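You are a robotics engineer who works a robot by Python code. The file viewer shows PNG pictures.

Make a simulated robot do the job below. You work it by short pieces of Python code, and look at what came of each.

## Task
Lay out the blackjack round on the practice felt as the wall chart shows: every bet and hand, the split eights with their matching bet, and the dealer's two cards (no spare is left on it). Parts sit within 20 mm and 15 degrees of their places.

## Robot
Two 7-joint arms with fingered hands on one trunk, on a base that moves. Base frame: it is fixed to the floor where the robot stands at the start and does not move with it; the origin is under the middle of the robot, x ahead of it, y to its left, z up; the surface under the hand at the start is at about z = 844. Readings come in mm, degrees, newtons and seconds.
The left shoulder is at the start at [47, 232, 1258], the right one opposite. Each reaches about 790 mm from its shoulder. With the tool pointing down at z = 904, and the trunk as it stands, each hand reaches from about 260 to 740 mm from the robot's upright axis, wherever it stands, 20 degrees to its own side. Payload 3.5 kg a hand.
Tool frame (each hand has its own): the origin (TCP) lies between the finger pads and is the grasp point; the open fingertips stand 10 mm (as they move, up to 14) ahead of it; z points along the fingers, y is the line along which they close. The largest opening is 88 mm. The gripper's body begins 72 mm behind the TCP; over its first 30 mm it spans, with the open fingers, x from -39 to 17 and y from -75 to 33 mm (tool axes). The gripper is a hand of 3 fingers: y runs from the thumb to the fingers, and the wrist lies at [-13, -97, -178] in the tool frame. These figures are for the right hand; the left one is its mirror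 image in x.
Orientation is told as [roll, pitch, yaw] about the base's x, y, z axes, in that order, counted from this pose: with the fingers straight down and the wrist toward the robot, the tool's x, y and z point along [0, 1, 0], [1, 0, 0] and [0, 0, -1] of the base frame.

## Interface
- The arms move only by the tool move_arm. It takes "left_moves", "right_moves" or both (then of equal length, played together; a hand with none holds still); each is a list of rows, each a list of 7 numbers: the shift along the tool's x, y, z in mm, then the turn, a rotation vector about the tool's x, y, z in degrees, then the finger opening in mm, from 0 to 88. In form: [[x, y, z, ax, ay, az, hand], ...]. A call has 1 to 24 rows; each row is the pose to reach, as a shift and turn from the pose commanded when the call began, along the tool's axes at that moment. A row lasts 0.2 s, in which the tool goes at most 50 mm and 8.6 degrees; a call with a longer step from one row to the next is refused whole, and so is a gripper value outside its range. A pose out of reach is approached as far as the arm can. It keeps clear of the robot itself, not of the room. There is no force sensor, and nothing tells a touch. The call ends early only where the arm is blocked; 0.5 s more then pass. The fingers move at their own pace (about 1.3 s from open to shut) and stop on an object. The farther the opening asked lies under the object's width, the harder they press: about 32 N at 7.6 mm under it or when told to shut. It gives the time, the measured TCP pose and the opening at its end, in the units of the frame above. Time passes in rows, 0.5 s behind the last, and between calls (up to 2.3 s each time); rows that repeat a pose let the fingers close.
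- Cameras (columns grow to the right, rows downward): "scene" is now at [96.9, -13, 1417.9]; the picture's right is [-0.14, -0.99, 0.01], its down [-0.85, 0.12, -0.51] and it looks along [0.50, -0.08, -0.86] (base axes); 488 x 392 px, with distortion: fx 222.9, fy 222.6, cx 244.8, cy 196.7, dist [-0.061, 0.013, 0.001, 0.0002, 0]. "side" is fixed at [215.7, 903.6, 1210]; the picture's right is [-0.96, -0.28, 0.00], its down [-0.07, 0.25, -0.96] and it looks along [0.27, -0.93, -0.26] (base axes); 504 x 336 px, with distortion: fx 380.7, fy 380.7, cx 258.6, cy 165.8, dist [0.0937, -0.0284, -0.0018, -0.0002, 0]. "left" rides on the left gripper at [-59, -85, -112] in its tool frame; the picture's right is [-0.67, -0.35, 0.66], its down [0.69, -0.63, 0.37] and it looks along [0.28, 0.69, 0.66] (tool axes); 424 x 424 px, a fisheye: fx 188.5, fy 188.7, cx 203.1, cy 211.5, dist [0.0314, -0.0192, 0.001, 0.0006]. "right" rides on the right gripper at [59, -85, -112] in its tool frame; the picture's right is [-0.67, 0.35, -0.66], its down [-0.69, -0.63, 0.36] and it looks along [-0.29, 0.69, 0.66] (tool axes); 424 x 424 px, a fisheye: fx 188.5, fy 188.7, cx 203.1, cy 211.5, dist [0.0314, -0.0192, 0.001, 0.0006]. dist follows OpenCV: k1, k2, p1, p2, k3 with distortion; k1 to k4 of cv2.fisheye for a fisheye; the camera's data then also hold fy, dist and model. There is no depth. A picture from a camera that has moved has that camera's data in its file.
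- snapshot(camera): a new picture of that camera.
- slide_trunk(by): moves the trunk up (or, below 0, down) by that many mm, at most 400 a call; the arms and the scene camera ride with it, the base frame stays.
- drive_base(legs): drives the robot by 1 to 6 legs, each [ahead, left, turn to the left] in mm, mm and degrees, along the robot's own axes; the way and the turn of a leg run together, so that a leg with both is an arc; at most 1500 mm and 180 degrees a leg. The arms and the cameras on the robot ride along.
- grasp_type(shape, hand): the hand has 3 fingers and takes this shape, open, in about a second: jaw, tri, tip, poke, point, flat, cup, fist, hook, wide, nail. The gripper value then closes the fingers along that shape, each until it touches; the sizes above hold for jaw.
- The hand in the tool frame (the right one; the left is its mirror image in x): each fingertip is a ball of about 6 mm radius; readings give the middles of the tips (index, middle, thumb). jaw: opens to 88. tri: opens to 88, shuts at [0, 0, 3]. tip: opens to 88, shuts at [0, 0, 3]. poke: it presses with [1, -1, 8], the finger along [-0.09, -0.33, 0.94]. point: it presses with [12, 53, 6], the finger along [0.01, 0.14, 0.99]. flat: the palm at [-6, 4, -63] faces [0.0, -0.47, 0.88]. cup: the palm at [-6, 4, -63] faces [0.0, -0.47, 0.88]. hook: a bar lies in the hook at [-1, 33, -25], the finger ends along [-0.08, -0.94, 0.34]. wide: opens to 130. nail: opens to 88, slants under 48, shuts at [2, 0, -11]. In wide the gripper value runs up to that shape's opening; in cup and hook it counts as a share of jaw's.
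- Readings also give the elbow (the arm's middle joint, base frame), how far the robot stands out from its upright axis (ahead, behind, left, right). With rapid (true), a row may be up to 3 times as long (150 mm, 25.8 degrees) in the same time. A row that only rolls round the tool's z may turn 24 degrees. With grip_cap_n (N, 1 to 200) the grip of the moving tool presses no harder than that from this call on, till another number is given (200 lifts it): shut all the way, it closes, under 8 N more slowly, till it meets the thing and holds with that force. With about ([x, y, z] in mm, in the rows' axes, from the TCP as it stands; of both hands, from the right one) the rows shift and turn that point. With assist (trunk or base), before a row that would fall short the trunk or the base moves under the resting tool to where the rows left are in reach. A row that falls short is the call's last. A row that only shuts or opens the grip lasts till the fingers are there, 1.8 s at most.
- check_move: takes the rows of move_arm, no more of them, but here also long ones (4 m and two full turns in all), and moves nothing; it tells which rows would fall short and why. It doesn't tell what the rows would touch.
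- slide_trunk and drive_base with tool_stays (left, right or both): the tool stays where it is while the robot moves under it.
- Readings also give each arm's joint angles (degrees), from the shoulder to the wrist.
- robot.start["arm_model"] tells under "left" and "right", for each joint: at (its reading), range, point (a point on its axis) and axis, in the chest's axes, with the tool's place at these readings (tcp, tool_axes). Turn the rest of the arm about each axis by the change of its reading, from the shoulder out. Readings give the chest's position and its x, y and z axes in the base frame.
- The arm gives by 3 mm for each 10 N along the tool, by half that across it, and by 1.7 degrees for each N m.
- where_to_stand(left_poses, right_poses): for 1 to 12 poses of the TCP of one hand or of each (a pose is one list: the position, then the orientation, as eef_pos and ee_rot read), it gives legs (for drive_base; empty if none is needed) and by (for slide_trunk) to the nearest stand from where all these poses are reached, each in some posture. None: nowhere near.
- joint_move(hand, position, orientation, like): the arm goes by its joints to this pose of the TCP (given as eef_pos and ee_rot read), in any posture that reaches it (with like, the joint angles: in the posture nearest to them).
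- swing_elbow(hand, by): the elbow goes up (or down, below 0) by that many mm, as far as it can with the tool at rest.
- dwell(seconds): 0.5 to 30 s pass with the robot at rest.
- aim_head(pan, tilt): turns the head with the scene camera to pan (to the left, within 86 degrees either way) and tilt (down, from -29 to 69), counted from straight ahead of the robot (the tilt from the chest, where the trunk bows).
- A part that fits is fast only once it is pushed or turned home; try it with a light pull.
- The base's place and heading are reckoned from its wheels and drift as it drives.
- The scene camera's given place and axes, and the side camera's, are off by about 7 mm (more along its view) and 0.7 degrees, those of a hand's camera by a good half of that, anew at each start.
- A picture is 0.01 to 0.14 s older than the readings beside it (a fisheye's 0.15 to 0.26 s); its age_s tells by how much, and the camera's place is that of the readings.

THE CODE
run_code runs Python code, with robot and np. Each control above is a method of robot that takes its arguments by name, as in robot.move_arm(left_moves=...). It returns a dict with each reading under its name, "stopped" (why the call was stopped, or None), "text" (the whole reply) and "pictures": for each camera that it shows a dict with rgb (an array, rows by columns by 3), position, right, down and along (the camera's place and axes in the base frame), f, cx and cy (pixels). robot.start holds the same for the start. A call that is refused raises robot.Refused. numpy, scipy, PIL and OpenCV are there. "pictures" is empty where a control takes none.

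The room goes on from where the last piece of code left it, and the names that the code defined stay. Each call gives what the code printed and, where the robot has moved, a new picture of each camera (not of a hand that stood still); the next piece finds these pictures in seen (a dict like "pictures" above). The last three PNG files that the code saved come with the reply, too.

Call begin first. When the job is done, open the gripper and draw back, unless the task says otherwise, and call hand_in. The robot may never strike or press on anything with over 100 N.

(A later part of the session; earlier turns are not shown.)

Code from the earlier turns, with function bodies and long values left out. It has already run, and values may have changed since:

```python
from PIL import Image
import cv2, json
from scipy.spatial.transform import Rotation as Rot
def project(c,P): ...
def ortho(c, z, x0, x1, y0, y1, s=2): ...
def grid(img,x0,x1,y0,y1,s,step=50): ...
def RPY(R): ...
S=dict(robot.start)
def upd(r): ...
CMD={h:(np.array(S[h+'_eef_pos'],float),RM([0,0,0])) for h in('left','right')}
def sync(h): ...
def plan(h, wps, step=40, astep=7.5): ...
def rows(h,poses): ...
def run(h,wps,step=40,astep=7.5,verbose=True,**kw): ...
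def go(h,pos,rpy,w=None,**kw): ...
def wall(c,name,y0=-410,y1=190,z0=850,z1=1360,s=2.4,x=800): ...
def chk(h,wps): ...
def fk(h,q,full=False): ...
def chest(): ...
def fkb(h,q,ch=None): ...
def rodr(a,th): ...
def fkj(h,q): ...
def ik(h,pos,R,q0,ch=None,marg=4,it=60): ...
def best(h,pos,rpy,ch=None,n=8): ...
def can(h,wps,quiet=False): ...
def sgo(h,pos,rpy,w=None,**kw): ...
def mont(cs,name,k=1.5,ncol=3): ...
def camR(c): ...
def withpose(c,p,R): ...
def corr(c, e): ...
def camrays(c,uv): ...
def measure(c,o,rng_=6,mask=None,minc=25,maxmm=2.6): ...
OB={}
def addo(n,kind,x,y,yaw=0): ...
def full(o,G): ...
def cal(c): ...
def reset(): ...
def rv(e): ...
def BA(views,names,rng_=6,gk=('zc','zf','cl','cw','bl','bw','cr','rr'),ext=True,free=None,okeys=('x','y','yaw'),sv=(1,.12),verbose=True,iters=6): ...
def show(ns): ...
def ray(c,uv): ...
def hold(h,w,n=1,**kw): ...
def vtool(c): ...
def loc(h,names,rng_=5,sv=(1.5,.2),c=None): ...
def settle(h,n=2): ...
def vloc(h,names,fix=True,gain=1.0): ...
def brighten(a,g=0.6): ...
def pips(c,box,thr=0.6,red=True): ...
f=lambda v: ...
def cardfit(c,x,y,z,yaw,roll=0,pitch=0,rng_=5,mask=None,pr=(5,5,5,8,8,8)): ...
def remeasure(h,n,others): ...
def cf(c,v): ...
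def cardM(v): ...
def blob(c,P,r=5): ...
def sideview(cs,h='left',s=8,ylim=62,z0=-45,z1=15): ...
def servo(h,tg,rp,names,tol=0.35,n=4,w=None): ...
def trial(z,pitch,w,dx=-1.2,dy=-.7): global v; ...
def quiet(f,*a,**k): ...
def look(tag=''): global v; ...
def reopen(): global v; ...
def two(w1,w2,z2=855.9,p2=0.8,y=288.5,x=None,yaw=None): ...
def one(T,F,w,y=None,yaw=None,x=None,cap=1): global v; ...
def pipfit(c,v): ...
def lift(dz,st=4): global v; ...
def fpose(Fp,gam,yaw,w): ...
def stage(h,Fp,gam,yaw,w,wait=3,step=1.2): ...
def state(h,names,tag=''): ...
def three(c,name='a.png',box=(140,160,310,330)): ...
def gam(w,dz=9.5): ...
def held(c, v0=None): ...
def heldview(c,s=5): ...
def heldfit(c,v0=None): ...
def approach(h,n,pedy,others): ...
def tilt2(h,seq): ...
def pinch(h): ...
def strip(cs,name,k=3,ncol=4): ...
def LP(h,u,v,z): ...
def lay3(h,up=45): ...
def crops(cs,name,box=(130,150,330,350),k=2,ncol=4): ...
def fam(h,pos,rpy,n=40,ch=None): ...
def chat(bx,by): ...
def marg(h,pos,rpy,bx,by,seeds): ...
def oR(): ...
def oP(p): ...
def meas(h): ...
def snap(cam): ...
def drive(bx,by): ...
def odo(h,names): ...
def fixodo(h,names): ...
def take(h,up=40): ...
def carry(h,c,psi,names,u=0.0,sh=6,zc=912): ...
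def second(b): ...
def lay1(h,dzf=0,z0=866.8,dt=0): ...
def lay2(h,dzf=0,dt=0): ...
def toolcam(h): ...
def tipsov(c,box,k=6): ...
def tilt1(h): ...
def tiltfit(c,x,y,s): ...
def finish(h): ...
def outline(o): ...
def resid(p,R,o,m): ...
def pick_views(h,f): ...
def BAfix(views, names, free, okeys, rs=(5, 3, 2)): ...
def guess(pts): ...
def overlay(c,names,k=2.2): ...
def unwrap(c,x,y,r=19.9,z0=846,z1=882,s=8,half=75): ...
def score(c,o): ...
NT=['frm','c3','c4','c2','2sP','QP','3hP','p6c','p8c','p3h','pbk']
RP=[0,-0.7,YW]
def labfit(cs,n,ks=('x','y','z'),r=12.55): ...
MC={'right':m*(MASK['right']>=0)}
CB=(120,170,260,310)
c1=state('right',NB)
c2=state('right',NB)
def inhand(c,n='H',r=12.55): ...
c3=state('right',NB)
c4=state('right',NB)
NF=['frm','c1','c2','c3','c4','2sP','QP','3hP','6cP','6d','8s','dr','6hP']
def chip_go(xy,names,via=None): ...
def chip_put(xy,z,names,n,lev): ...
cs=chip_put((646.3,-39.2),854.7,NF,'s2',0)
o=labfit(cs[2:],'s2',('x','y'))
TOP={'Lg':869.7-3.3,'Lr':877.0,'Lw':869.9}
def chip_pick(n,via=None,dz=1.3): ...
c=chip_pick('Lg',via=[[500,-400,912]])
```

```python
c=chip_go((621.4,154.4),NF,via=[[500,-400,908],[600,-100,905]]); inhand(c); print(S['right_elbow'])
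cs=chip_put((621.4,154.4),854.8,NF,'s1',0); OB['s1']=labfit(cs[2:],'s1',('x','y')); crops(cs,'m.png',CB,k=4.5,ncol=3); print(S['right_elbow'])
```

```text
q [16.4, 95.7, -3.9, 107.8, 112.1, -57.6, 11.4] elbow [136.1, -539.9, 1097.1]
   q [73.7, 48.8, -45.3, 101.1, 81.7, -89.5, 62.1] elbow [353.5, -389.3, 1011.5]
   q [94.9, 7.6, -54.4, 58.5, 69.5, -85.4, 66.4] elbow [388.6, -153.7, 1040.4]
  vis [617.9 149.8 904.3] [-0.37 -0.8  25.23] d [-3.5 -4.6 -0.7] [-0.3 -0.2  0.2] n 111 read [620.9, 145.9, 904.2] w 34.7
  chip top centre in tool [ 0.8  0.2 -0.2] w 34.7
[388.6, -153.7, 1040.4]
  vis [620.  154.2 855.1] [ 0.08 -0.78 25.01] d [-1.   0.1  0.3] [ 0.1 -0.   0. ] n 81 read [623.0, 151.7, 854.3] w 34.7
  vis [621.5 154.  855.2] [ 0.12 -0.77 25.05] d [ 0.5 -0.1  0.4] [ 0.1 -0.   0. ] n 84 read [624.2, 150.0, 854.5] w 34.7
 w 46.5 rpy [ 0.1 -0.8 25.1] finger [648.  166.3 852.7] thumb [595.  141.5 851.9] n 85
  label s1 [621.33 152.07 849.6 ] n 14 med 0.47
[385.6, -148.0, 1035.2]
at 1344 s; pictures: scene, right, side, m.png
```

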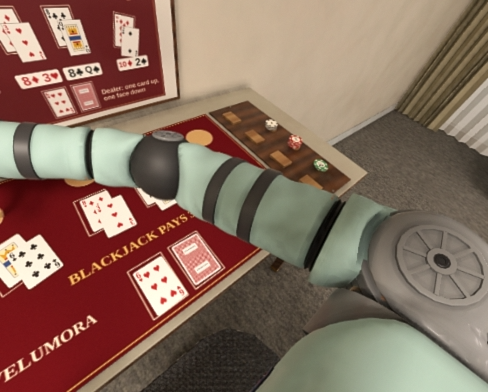

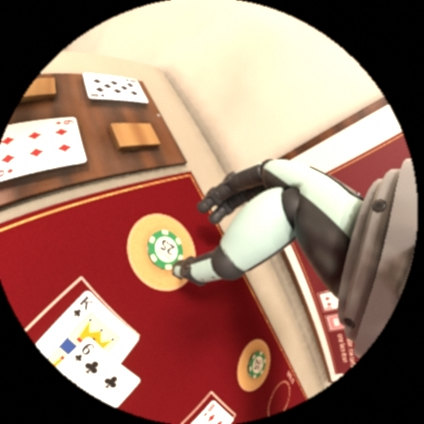

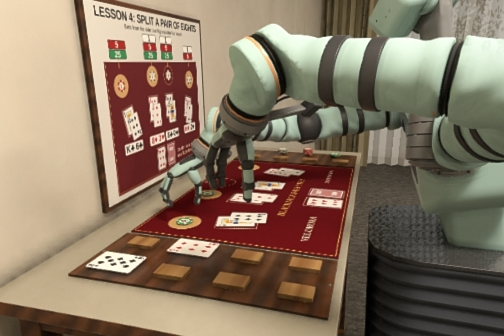

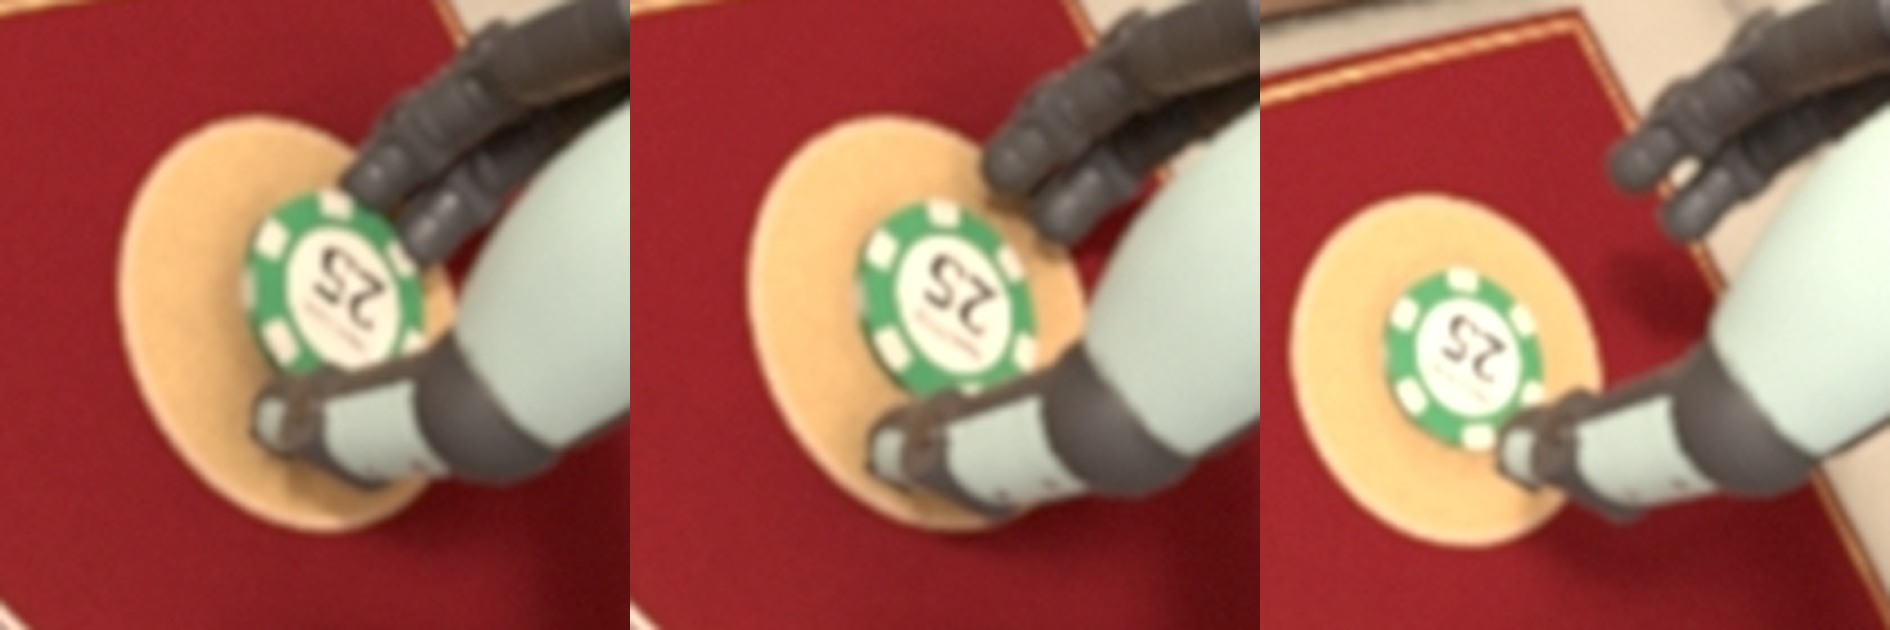

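```python
def chan(c,ch):
    k=dict(cal(c)); k['g']=c['rgb'][...,ch].astype(np.float32); return k
def labfit(cs,n,ks=('x','y','z')):
    from scipy.optimize import least_squares
    o=OB[n]; ch=o.get('ch',1)
    for r_ in(3,2):
        obs=[(chan(c,ch),measure(chan(c,ch),o,r_,mask=MC[c['name']])) for c in cs]; obs=[(k,m) for k,m in obs if m is not None]; x0=np.array([o[k] for k in ks],float)
        if not obs: print('no label'); return None
        def f(x):
            q=dict(o); q.update(zip(ks,x)); return np.concatenate([resid(k['position'],camR(k),q,m) for k,m in obs]+[(x-x0)*.05])
        s=least_squares(f,x0,loss='cauchy',f_scale=.4); o=dict(o); o.update(zip(ks,map(float,s.x)))
    print('  label',n,np.round([o['x'],o['y'],o['z']],2),'n',len(s.fun)-len(ks),'med',round(np.median(np.abs(s.fun)),2)); return o
OB['s1'].update(ch=0,x=621.4,y=154.4); OB['s1']=labfit(cs[1:],'s1',('x','y')); OB['Lg']['ch']=0; OB['s2']['ch']=0
c=chip_pick('Lg',via=[[600,-100,908],[500,-400,912]])
Image.fromarray(np.array(grid(brighten(ortho(cal(c),857,300,390,-610,-520,7),.55),300,390,-610,-520,7,10))).save('o.png')
```

```text
label s1 [622.11 155.24 849.6 ] n 37 med 0.25
   q [73.1, 48.3, -44.4, 99.9, 80.8, -88.7, 60.7] elbow [355.3, -387.3, 1008.4]
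   q [18.1, 98.0, -7.8, 107.1, 113.5, -53.9, 9.2] elbow [136.2, -537.1, 1108.7]
   q [-30.0, 70.4, 51.7, 99.6, 128.9, -83.8, -15.7] elbow [-8.7, -528.8, 1025.6]
  label Lg [ 344.7  -559.21  862.38] n 52 med 0.22
  label Lg [ 344.13 -559.21  863.1 ] n 52 med 0.24
  vis [ 344.4 -559.   863.9] [ 0.51 -0.51 25.1 ] d [ 0.5  0.4 -0.5] [0.4 0.4 0.1] n 103 read [343.9, -565.6, 863.6] w 46.8
  vis [ 344.3 -559.1  864. ] [-0.22 -0.79 25.05] d [ 0.4  0.3 -0.4] [-0.2 -0.2  0. ] n 105 read [343.9, -565.7, 863.6] w 46.8
  vis [ 342.7 -559.8  865. ] [-0.31 -0.87 24.99] d [-1.2 -0.4  0.6] [-0.2 -0.3 -0. ] n 106 read [343.4, -566.1, 864.0] w 46.8
  vis [ 342.6 -559.5  865.7] [ 0.19 -0.61 25.01] d [-1.3 -0.1  1.3] [0.1 0.2 0. ] n 102 read [343.7, -566.2, 865.8] w 46.8
 w 33.7 rpy [ 0.2 -0.6 25. ] finger [ 363.4 -549.7  863.2] thumb [ 322.  -569.   862.7] n 104
 w 33.7 rpy [ 0.2 -0.6 25. ] finger [ 364.8 -549.9  869.7] thumb [ 323.4 -569.2  869.2] n 103
 w 34.3 rpy [ 0.2 -0.5 25. ] finger [ 364.  -549.2  903.8] thumb [ 322.  -568.7  903.4] n 117
  chip top centre in tool [-0.5  3.3  5. ] w 34.3
  label Lg [ 344.99 -559.18  858.72] n 29 med 0.21
  label Lg [ 344.31 -559.17  859.8 ] n 29 med 0.17
at 1368 s; pictures: scene, right, side, m.png, o.png
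```

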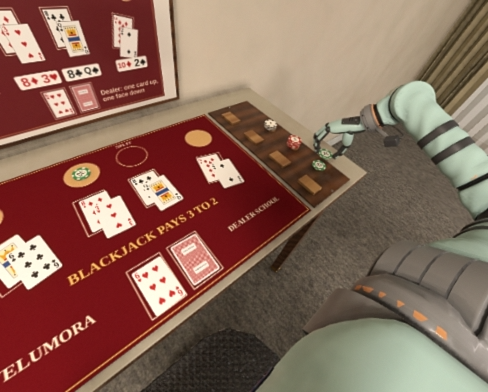

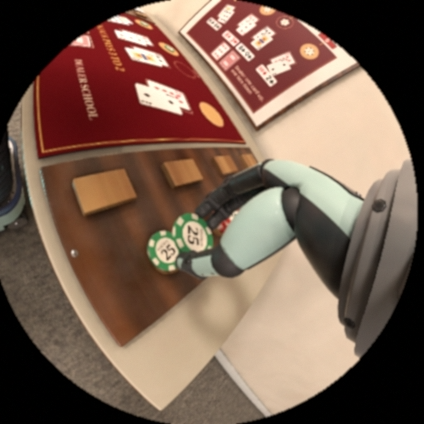

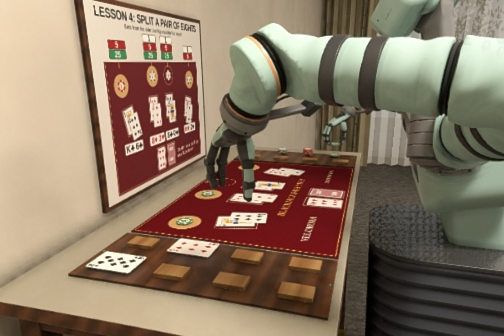

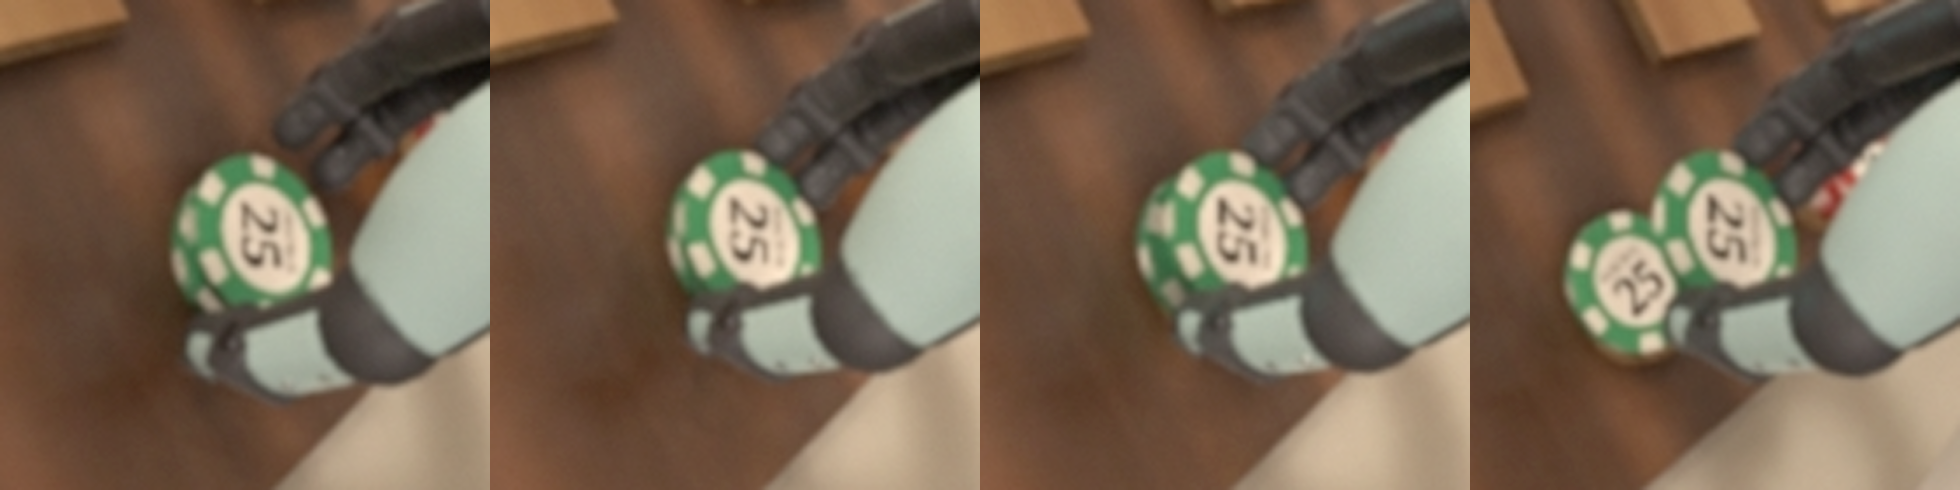

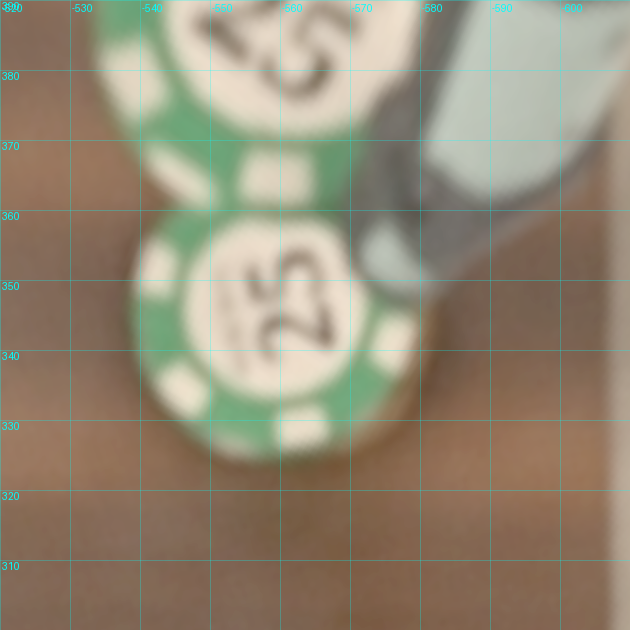

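```python
def servo2(h,tg,rp,names,tol=.4,txy=1.1,n=12):
    tg=np.array(tg,float)
    for i in range(n):
        go(h,tg,rp,step=3,verbose=False); p,R,c=quiet(vloc,h,names,gain=.6 if i==0 else .4); e=p-tg
        if abs(e[2])<tol and np.abs(e[:2]).max()<txy and np.abs(RPY(R)-rp)[:2].max()<0.6: print('  servo ok',i+1,np.round(e,1)); return p,R,c
    raise RuntimeError('servo')
NB=NT+['Lr','Lw']; o=OB['Lg']
go('right',[343.2,-559.6,871],RP,step=5,verbose=False); quiet(vloc,'right',NB)
p,R,c0=servo2('right',[343.2,-559.6,866.6],RP,NB,tol=.7)
hold('right',38,2); hold('right',47,2); c1=state('right',NB)
TOP['Lg']+=3.3; o['z']=TOP['Lg']; q=labfit([c1],'Lg',('x','y')); o.update(q)
p,R,c2=servo2('right',[o['x']-.4,o['y']-.4,o['z']+1.2],RP,NB)
hold('right',30,6,grip_cap_n=2.5); c3=state('right',NB)
p,R=CMD['right']; run('right',[(p+[0,0,8],R,30,2),(p+[0,0,42],R,30,6)],verbose=False); c4=state('right',NB); inhand(c4)
TOP['Lg']-=3.3; o['z']=TOP['Lg']; labfit([c4],'Lg'); o.update(labfit([c4],'Lg',('x','y')))
crops([c0,c1,c3,c4],'m.png',CB,k=3.5,ncol=4)
```

```text
servo ok 5 [ 0.4 -0.2  0.7]
 w 47.8 rpy [-0.1 -0.9 25. ] finger [ 370.5 -547.5  861.2] thumb [ 316.3 -572.8  860.3] n 104
  label Lg [ 342.94 -557.14  863.1 ] n 19 med 0.2
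  servo ok 4 [-0.7 -0.3 -0.1]
 w 35.6 rpy [-0.1 -0.9 25.1] finger [ 364.  -547.4  862.2] thumb [ 320.9 -567.5  861.4] n 100
 w 31.9 rpy [ 0.2 -0.7 24.6] finger [ 362.2 -548.6  902.6] thumb [ 322.3 -566.8  902.1] n 120
  NOT IN HAND?
  label Lg [ 342.8  -555.16  862.  ] n 23 med 0.21
  label Lg [ 344.57 -555.22  859.8 ] n 23 med 0.3
at 1395 s; pictures: scene, side, m.png
```

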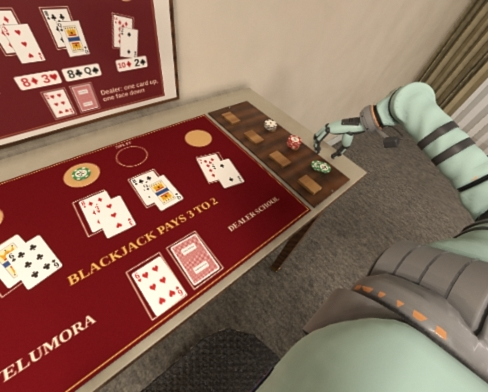

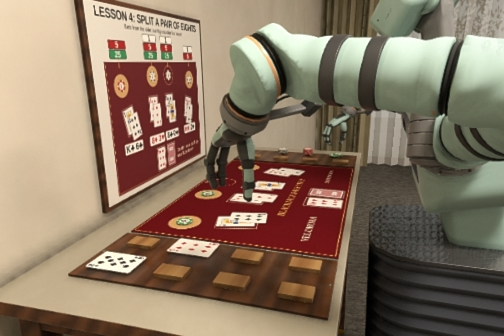

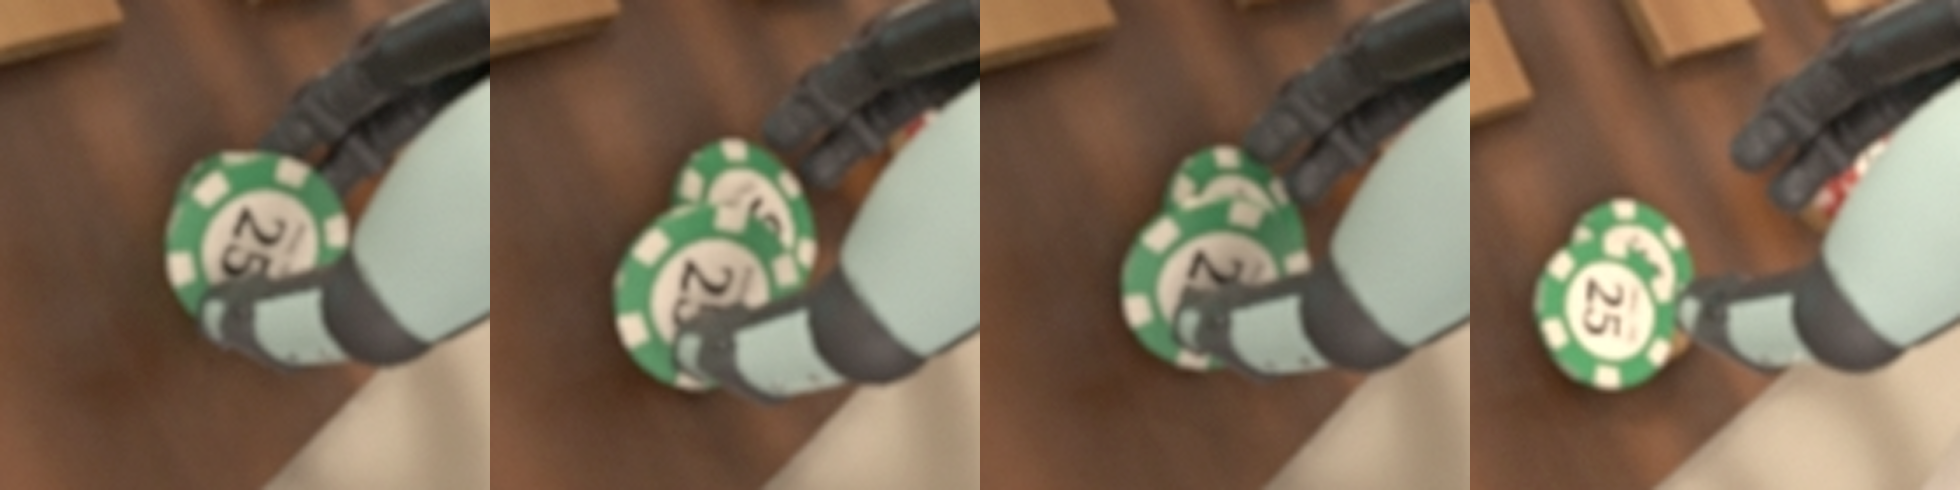

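```python
GV=[]
for pos,yaw in(([345,-560,905],25),([365,-545,895],25),([355,-530,900],55),([350,-600,900],0),([400,-560,905],40)):
    if sgo('right',pos,[0,0,yaw],60,step=20,verbose=False) is None: continue
    GV.append(quiet(vloc,'right',NB)[2])
ims=[]
for c in GV+[snap('scene')]:
    u=project(cal(c),np.array([338,-562,856.])).astype(int); r_=45 if c['name']=='right' else 22
    ims.append(cv2.resize(np.pad(c['rgb'],((50,50),(50,50),(0,0)))[u[1]+50-r_:u[1]+50+r_,u[0]+50-r_:u[0]+50+r_],(560,560),interpolation=cv2.INTER_CUBIC)); print(np.round(cal(c)['position']))
while len(ims)%3: ims.append(ims[0]*0)
Image.fromarray(brighten(np.vstack([np.hstack(ims[i:i+3]) for i in range(0,len(ims),3)]),.7)).save('m.png')
```

```text
q [-31.5, 71.7, 52.8, 100.1, 129.1, -84.4, -14.0] elbow [-10.0, -532.1, 1034.6]
   q [-28.2, 73.9, 47.5, 100.7, 126.3, -80.4, -12.9] elbow [2.7, -537.0, 1032.4]
   q [-21.7, 78.3, 42.1, 92.3, 147.7, -99.7, -35.3] elbow [34.3, -539.2, 1039.4]
   q [-35.4, 71.4, 53.5, 100.9, 112.6, -72.6, 6.2] elbow [-21.2, -526.6, 1040.0]
   q [-14.3, 82.7, 34.6, 84.4, 140.6, -89.8, -29.5] elbow [61.4, -541.9, 1050.3]
[ 245. -548. 1010.]
[ 266. -534. 1000.]
[ 264. -573. 1007.]
[ 263. -546. 1004.]
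[ 301. -578. 1011.]
[ 174.  -57. 1268.]
at 1404 s; pictures: scene, right, side, m.png
```

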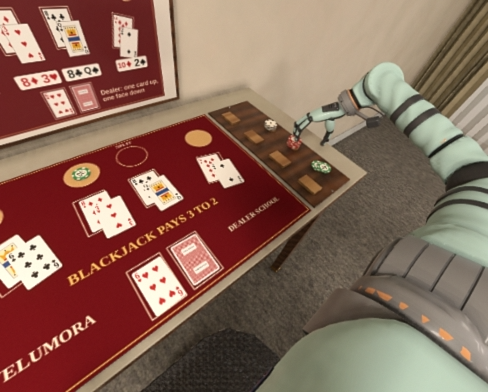

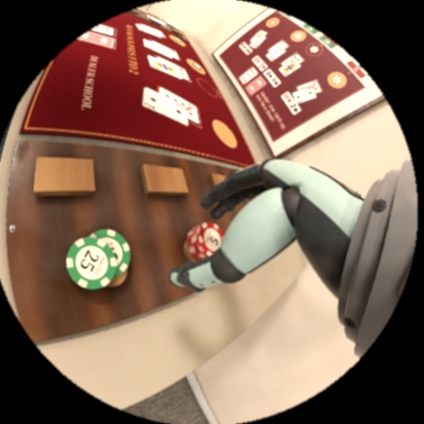

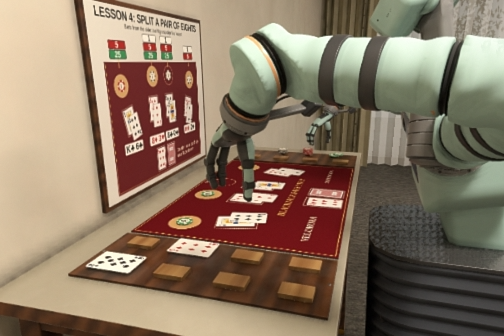

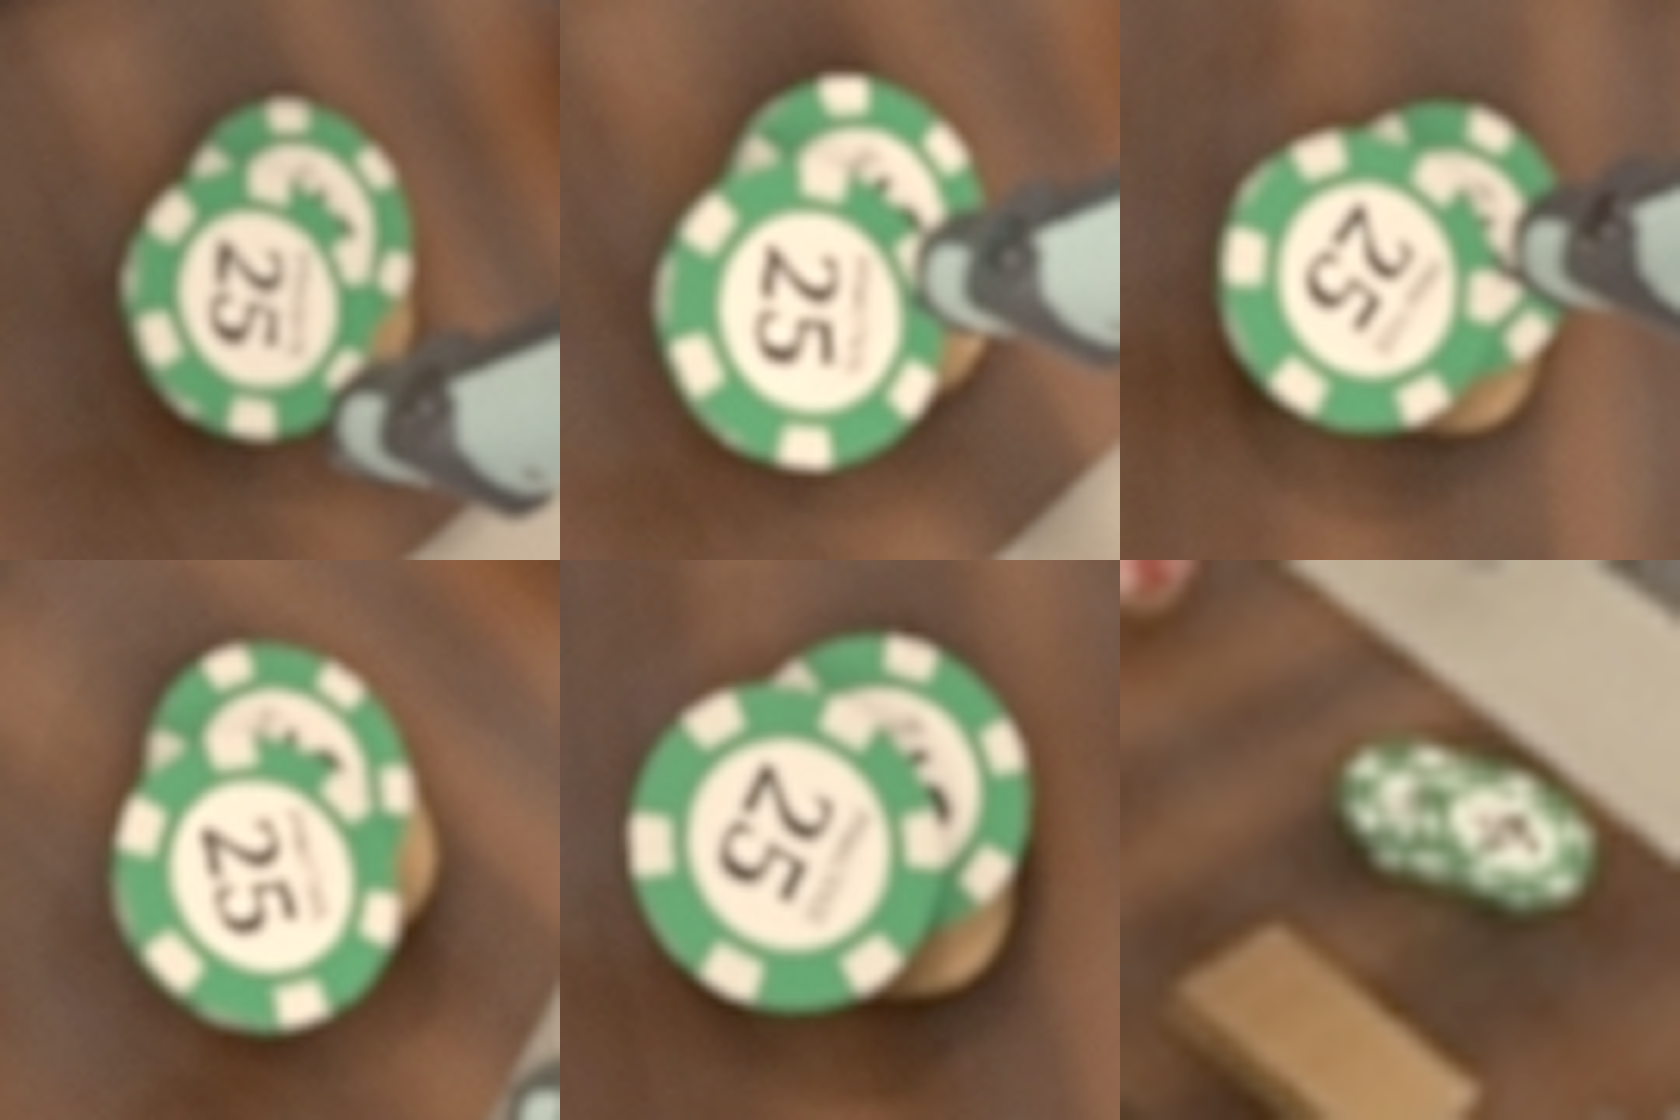

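```python
from scipy.optimize import least_squares
def discfit(cs,v0,ch=0,r=12.55,rs=(4,3,2,2),mask=None):
    v=np.array(v0,float); o=dict(kind='lab',x=0,y=0,z=0,r=r,yaw=0); ks=[chan(c,ch) for c in cs]
    def rel(k,v):
        M=Rot.from_euler('xy',v[3:],degrees=True).as_matrix(); return M.T@(k['position']-v[:3]),M.T@camR(k)
    for r_ in rs:
        ms=[measure(withpose(k,*rel(k,v)),o,r_,mask=MC['right'] if mask is None else mask) for k in ks]; va=v.copy()
        f=lambda x:np.concatenate([resid(*rel(k,x),o,m) for k,m in zip(ks,ms) if m is not None]+[(x-va)*.02])
        s=least_squares(f,v,loss='cauchy',f_scale=.4); v=s.x
    M=Rot.from_euler('xy',v[3:],degrees=True).as_matrix()
    print(np.round(v,1),'normal',np.round(M[:,2],3),'tilt',round(np.degrees(np.arccos(M[2,2])),1),'n',len(s.fun),'med',round(np.median(np.abs(s.fun)),2)); return v,M
def uvof(i,px,py):
    u=project(cal(GV[i]),np.array([338,-562,856.])).astype(int); return (u[0]-45+(px+.5)*90/560-.5,u[1]-45+(py+.5)*90/560-.5)
g=guess([(GV[0],uvof(0,257,297)),(GV[1],uvof(1,811-560,311)),(GV[2],uvof(2,1366-1120,279)),(GV[3],uvof(3,260,876-560)),(GV[4],uvof(4,789-560,843-560))]); print(g)
vU,MU=discfit(GV,[*g,0,0])
OB['Lg'].update(x=344.5,y=-555.2,z=860); q=labfit(GV,'Lg',('x','y')); q=labfit(GV,'Lg')
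Image.fromarray(np.hstack([np.array(grid(brighten(ortho(cal(k),z,295,385,-605,-515,7),.6),295,385,-605,-515,7,10)) for k,z in((GV[4],860),(GV[4],857),(GV[3],857))])).save('o.png')
```

```text
[ 329.48443625 -561.14068695  861.52379115]
[ 329.4 -561.2  862.5    0.    -1.2] normal [-0.021 -0.001  1.   ] tilt 1.2 n 163 med 0.26
  label Lg [ 343.99 -555.39  860.  ] n 114 med 0.36
  label Lg [ 344.58 -555.33  858.93] n 113 med 0.35
at 1404 s; pictures: o.png
```

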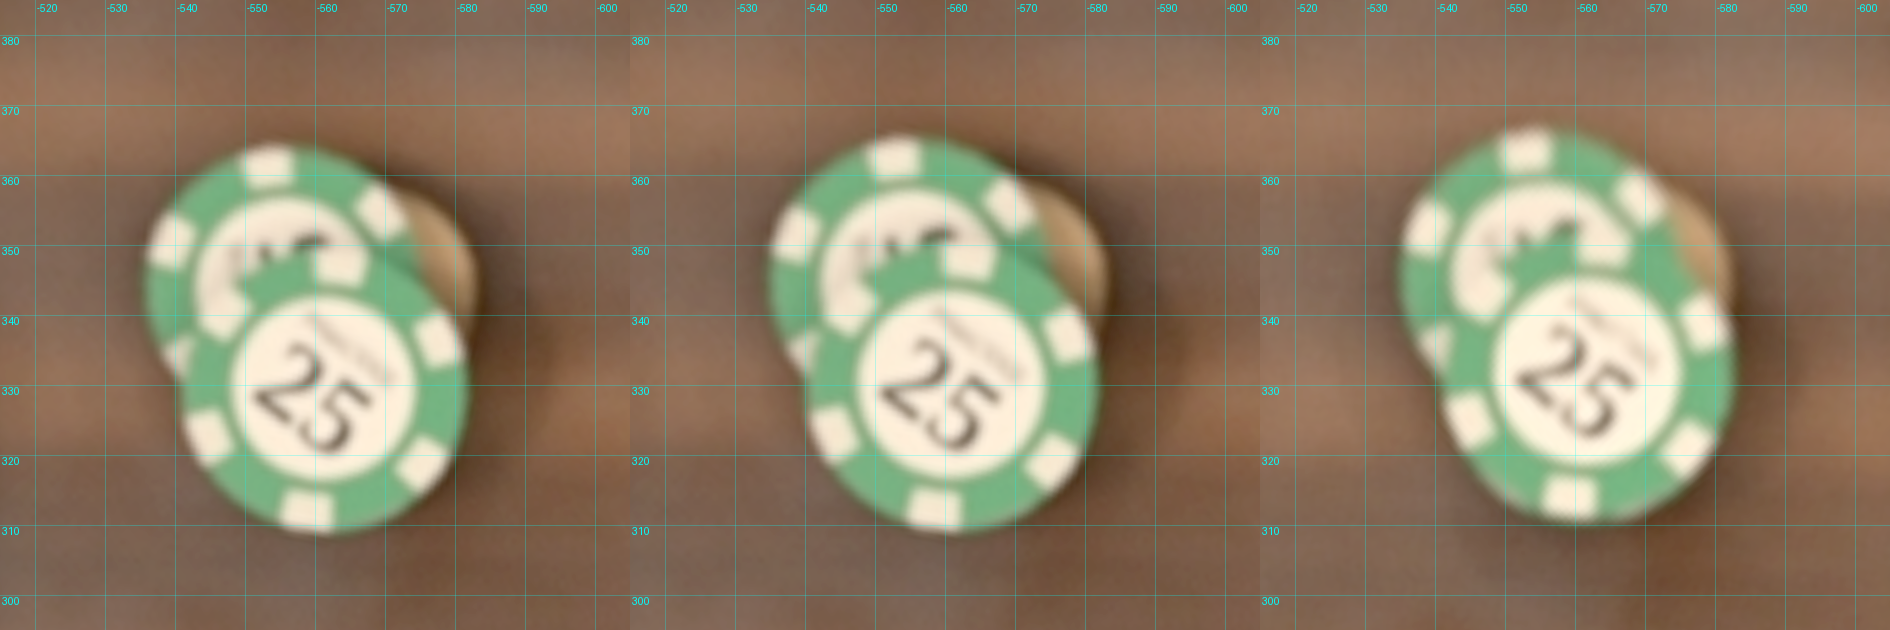

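```python
d=np.array([np.cos(np.radians(22)),np.sin(np.radians(22))]); U=np.array([329.4,-561.2]); RQ=[0,-0.7,22]
T0=U+d*(38-30)
go('right',[*T0,900],RQ,64,step=15,verbose=False); quiet(vloc,'right',NB)
go('right',[*T0,874],RQ,64,step=6,verbose=False); ca=quiet(vloc,'right',NB)[2]
p,R,c0=servo2('right',[*T0,863.0],RQ,NB,tol=.6,txy=1.5); cs=[ca,c0]
for s_ in(7,13,19):
    go('right',[*(T0+d*s_),863.0],RQ,step=1.2,verbose=False); p,R,c=quiet(vloc,'right',NB,gain=.5); cs.append(c); print(np.round(p,1))
go('right',[*(T0+d*15),863.5],RQ,step=2,verbose=False); go('right',[*(T0+d*12),885],RQ,step=5,verbose=False); c=quiet(vloc,'right',NB)[2]; cs.append(c)
crops(cs,'m.png',CB,k=3.5,ncol=3)
OB['Lg'].update(x=342.4,y=-556,z=862.8); q=labfit([c],'Lg',('x','y'))
```

```text
servo ok 1 [-0.8 -0.8 -0.2]
[ 343.4 -556.2  862.8]
[ 348.2 -554.6  863.6]
[ 355.3 -551.3  861.8]
  label Lg [ 344.19 -554.12  862.8 ] n 25 med 0.15
at 1418 s; pictures: scene, right, side, m.png
```

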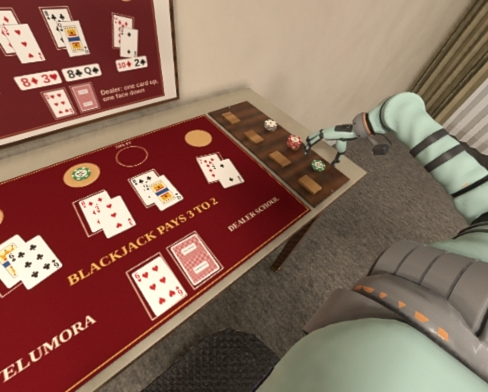

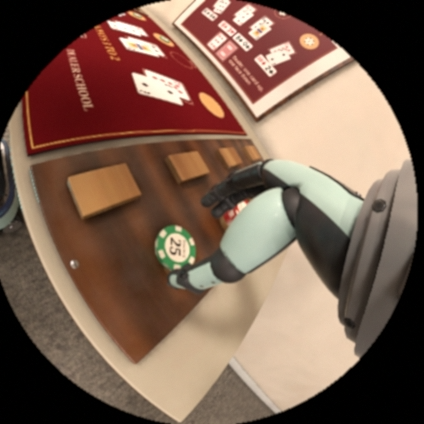

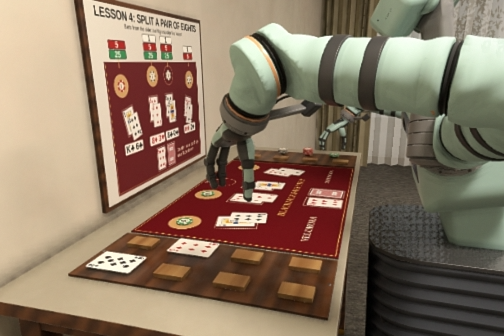

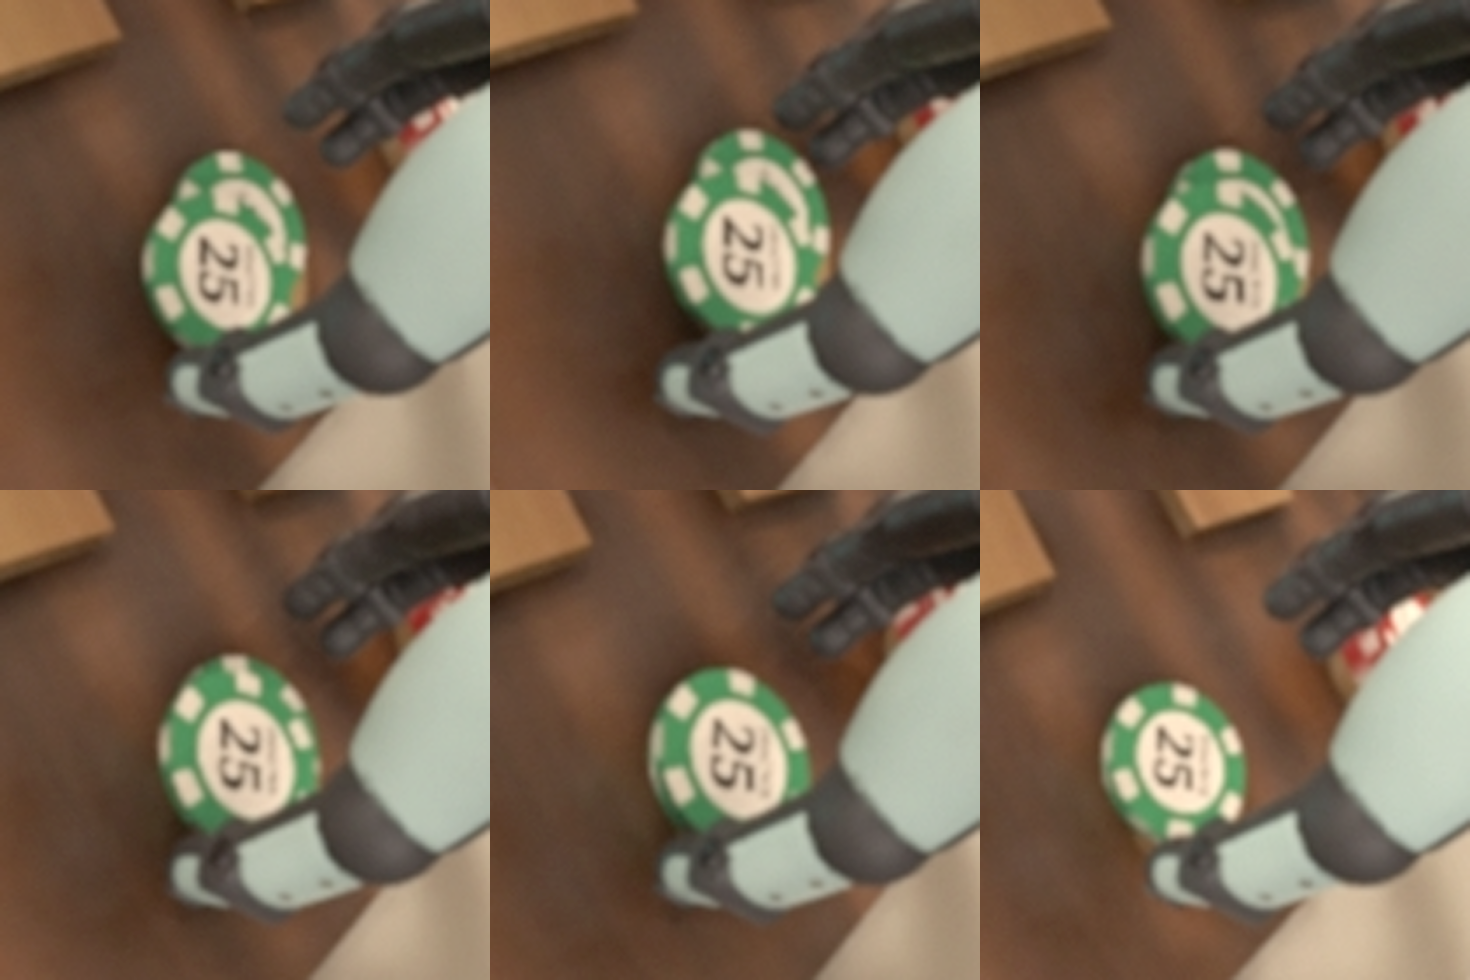

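```python
GV=[]
for pos,yaw in(([420,-540,905],25),([400,-500,905],60)):
    if sgo('right',pos,[0,0,yaw],60,step=20,verbose=False) is None: continue
    GV.append(quiet(vloc,'right',NB)[2])
labfit(GV,'Lg')
Image.fromarray(np.hstack([np.array(grid(brighten(ortho(cal(k),z,305,385,-600,-520,7),.6),305,385,-600,-520,7,10)) for k,z in((GV[0],860),(GV[0],856.5),(GV[1],856.5))])).save('o.png')
```

```text
q [-18.3, 82.5, 36.6, 94.2, 127.0, -76.4, -12.3] elbow [54.9, -544.2, 1055.1]
   q [-10.2, 85.5, 27.9, 90.2, 149.2, -94.8, -38.1] elbow [82.8, -546.3, 1059.1]
  label Lg [ 342.96 -554.55  863.91] n 64 med 0.13
at 1422 s; pictures: scene, right, side, o.png
```

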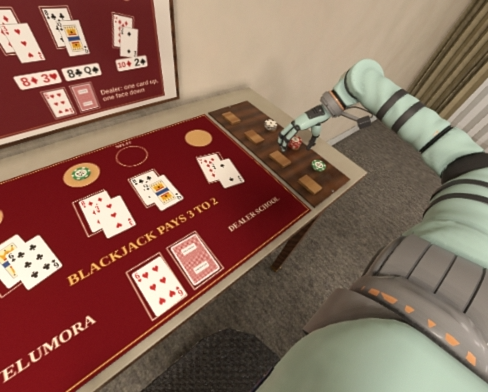

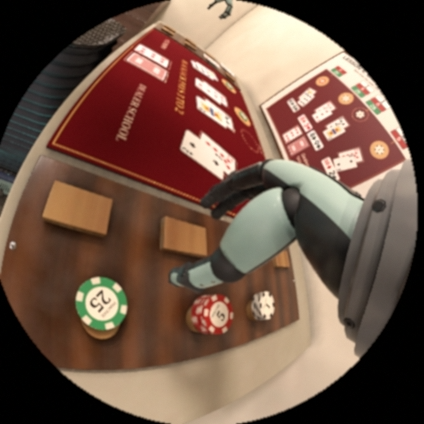

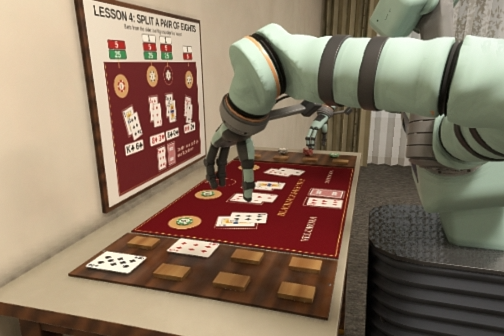

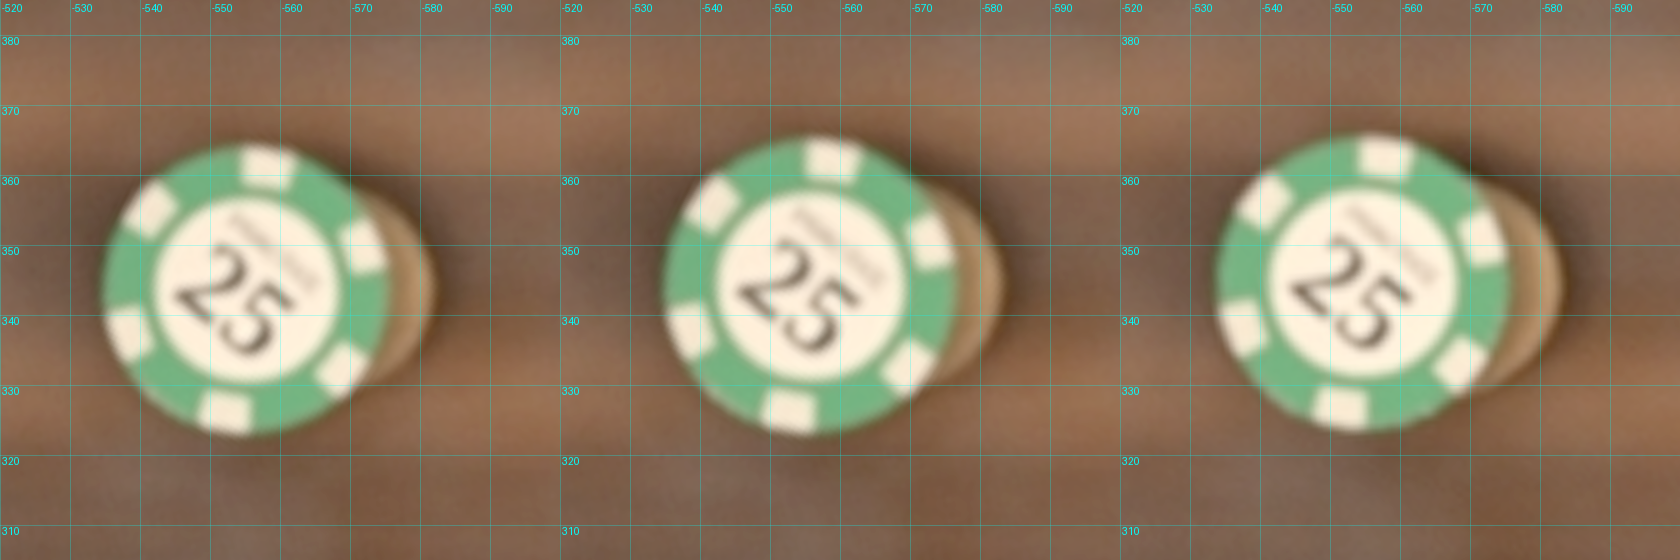

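```python
RQ=[0,-0.7,55]
go('right',[342,-558,900],RQ,55,step=15,verbose=False,grip_cap_n=2); quiet(vloc,'right',NB); print(S['right_joint angles'])
go('right',[342,-558,873],RQ,55,step=6,verbose=False); ca=quiet(vloc,'right',NB)[2]
p,R,c0=servo2('right',[342,-558.2,862.4],RQ,NB,tol=.5,txy=1.2)
hold('right',30,8,grip_cap_n=2); c1=state('right',NB)
p,R=CMD['right']; run('right',[(p+[1,-8.5,0],R,30,1.2)],verbose=False); c2=state('right',NB)
hold('right',38,2); hold('right',50,2); c3=state('right',NB)
OB['Lg'].update(x=343,y=-566,z=863); q=labfit([c3],'Lg',('x','y'))
crops([ca,c0,c1,c2,c3],'m.png',CB,k=3.5,ncol=3)
```

```text
[-22.9, 77.8, 43.8, 87.4, 150.3, -103.7, -38.6]
  servo ok 1 [ 0.8  1.  -0. ]
 w 37.8 rpy [ 0.5 -0.7 54.9] finger [ 357.  -537.1  860.1] thumb [ 328.3 -577.8  859.5] n 65
 w 33.6 rpy [ 0.4 -0.9 54.9] finger [ 356.6 -547.2  859.2] thumb [ 330.4 -584.5  858.5] n 72
 w 50.6 rpy [ 0.4 -0.9 54.9] finger [ 361.7 -540.1  859.3] thumb [ 325.7 -591.3  858.2] n 71
  label Lg [ 345.01 -564.05  863.  ] n 26 med 0.17
at 1435 s; pictures: scene, right, side, m.png
```

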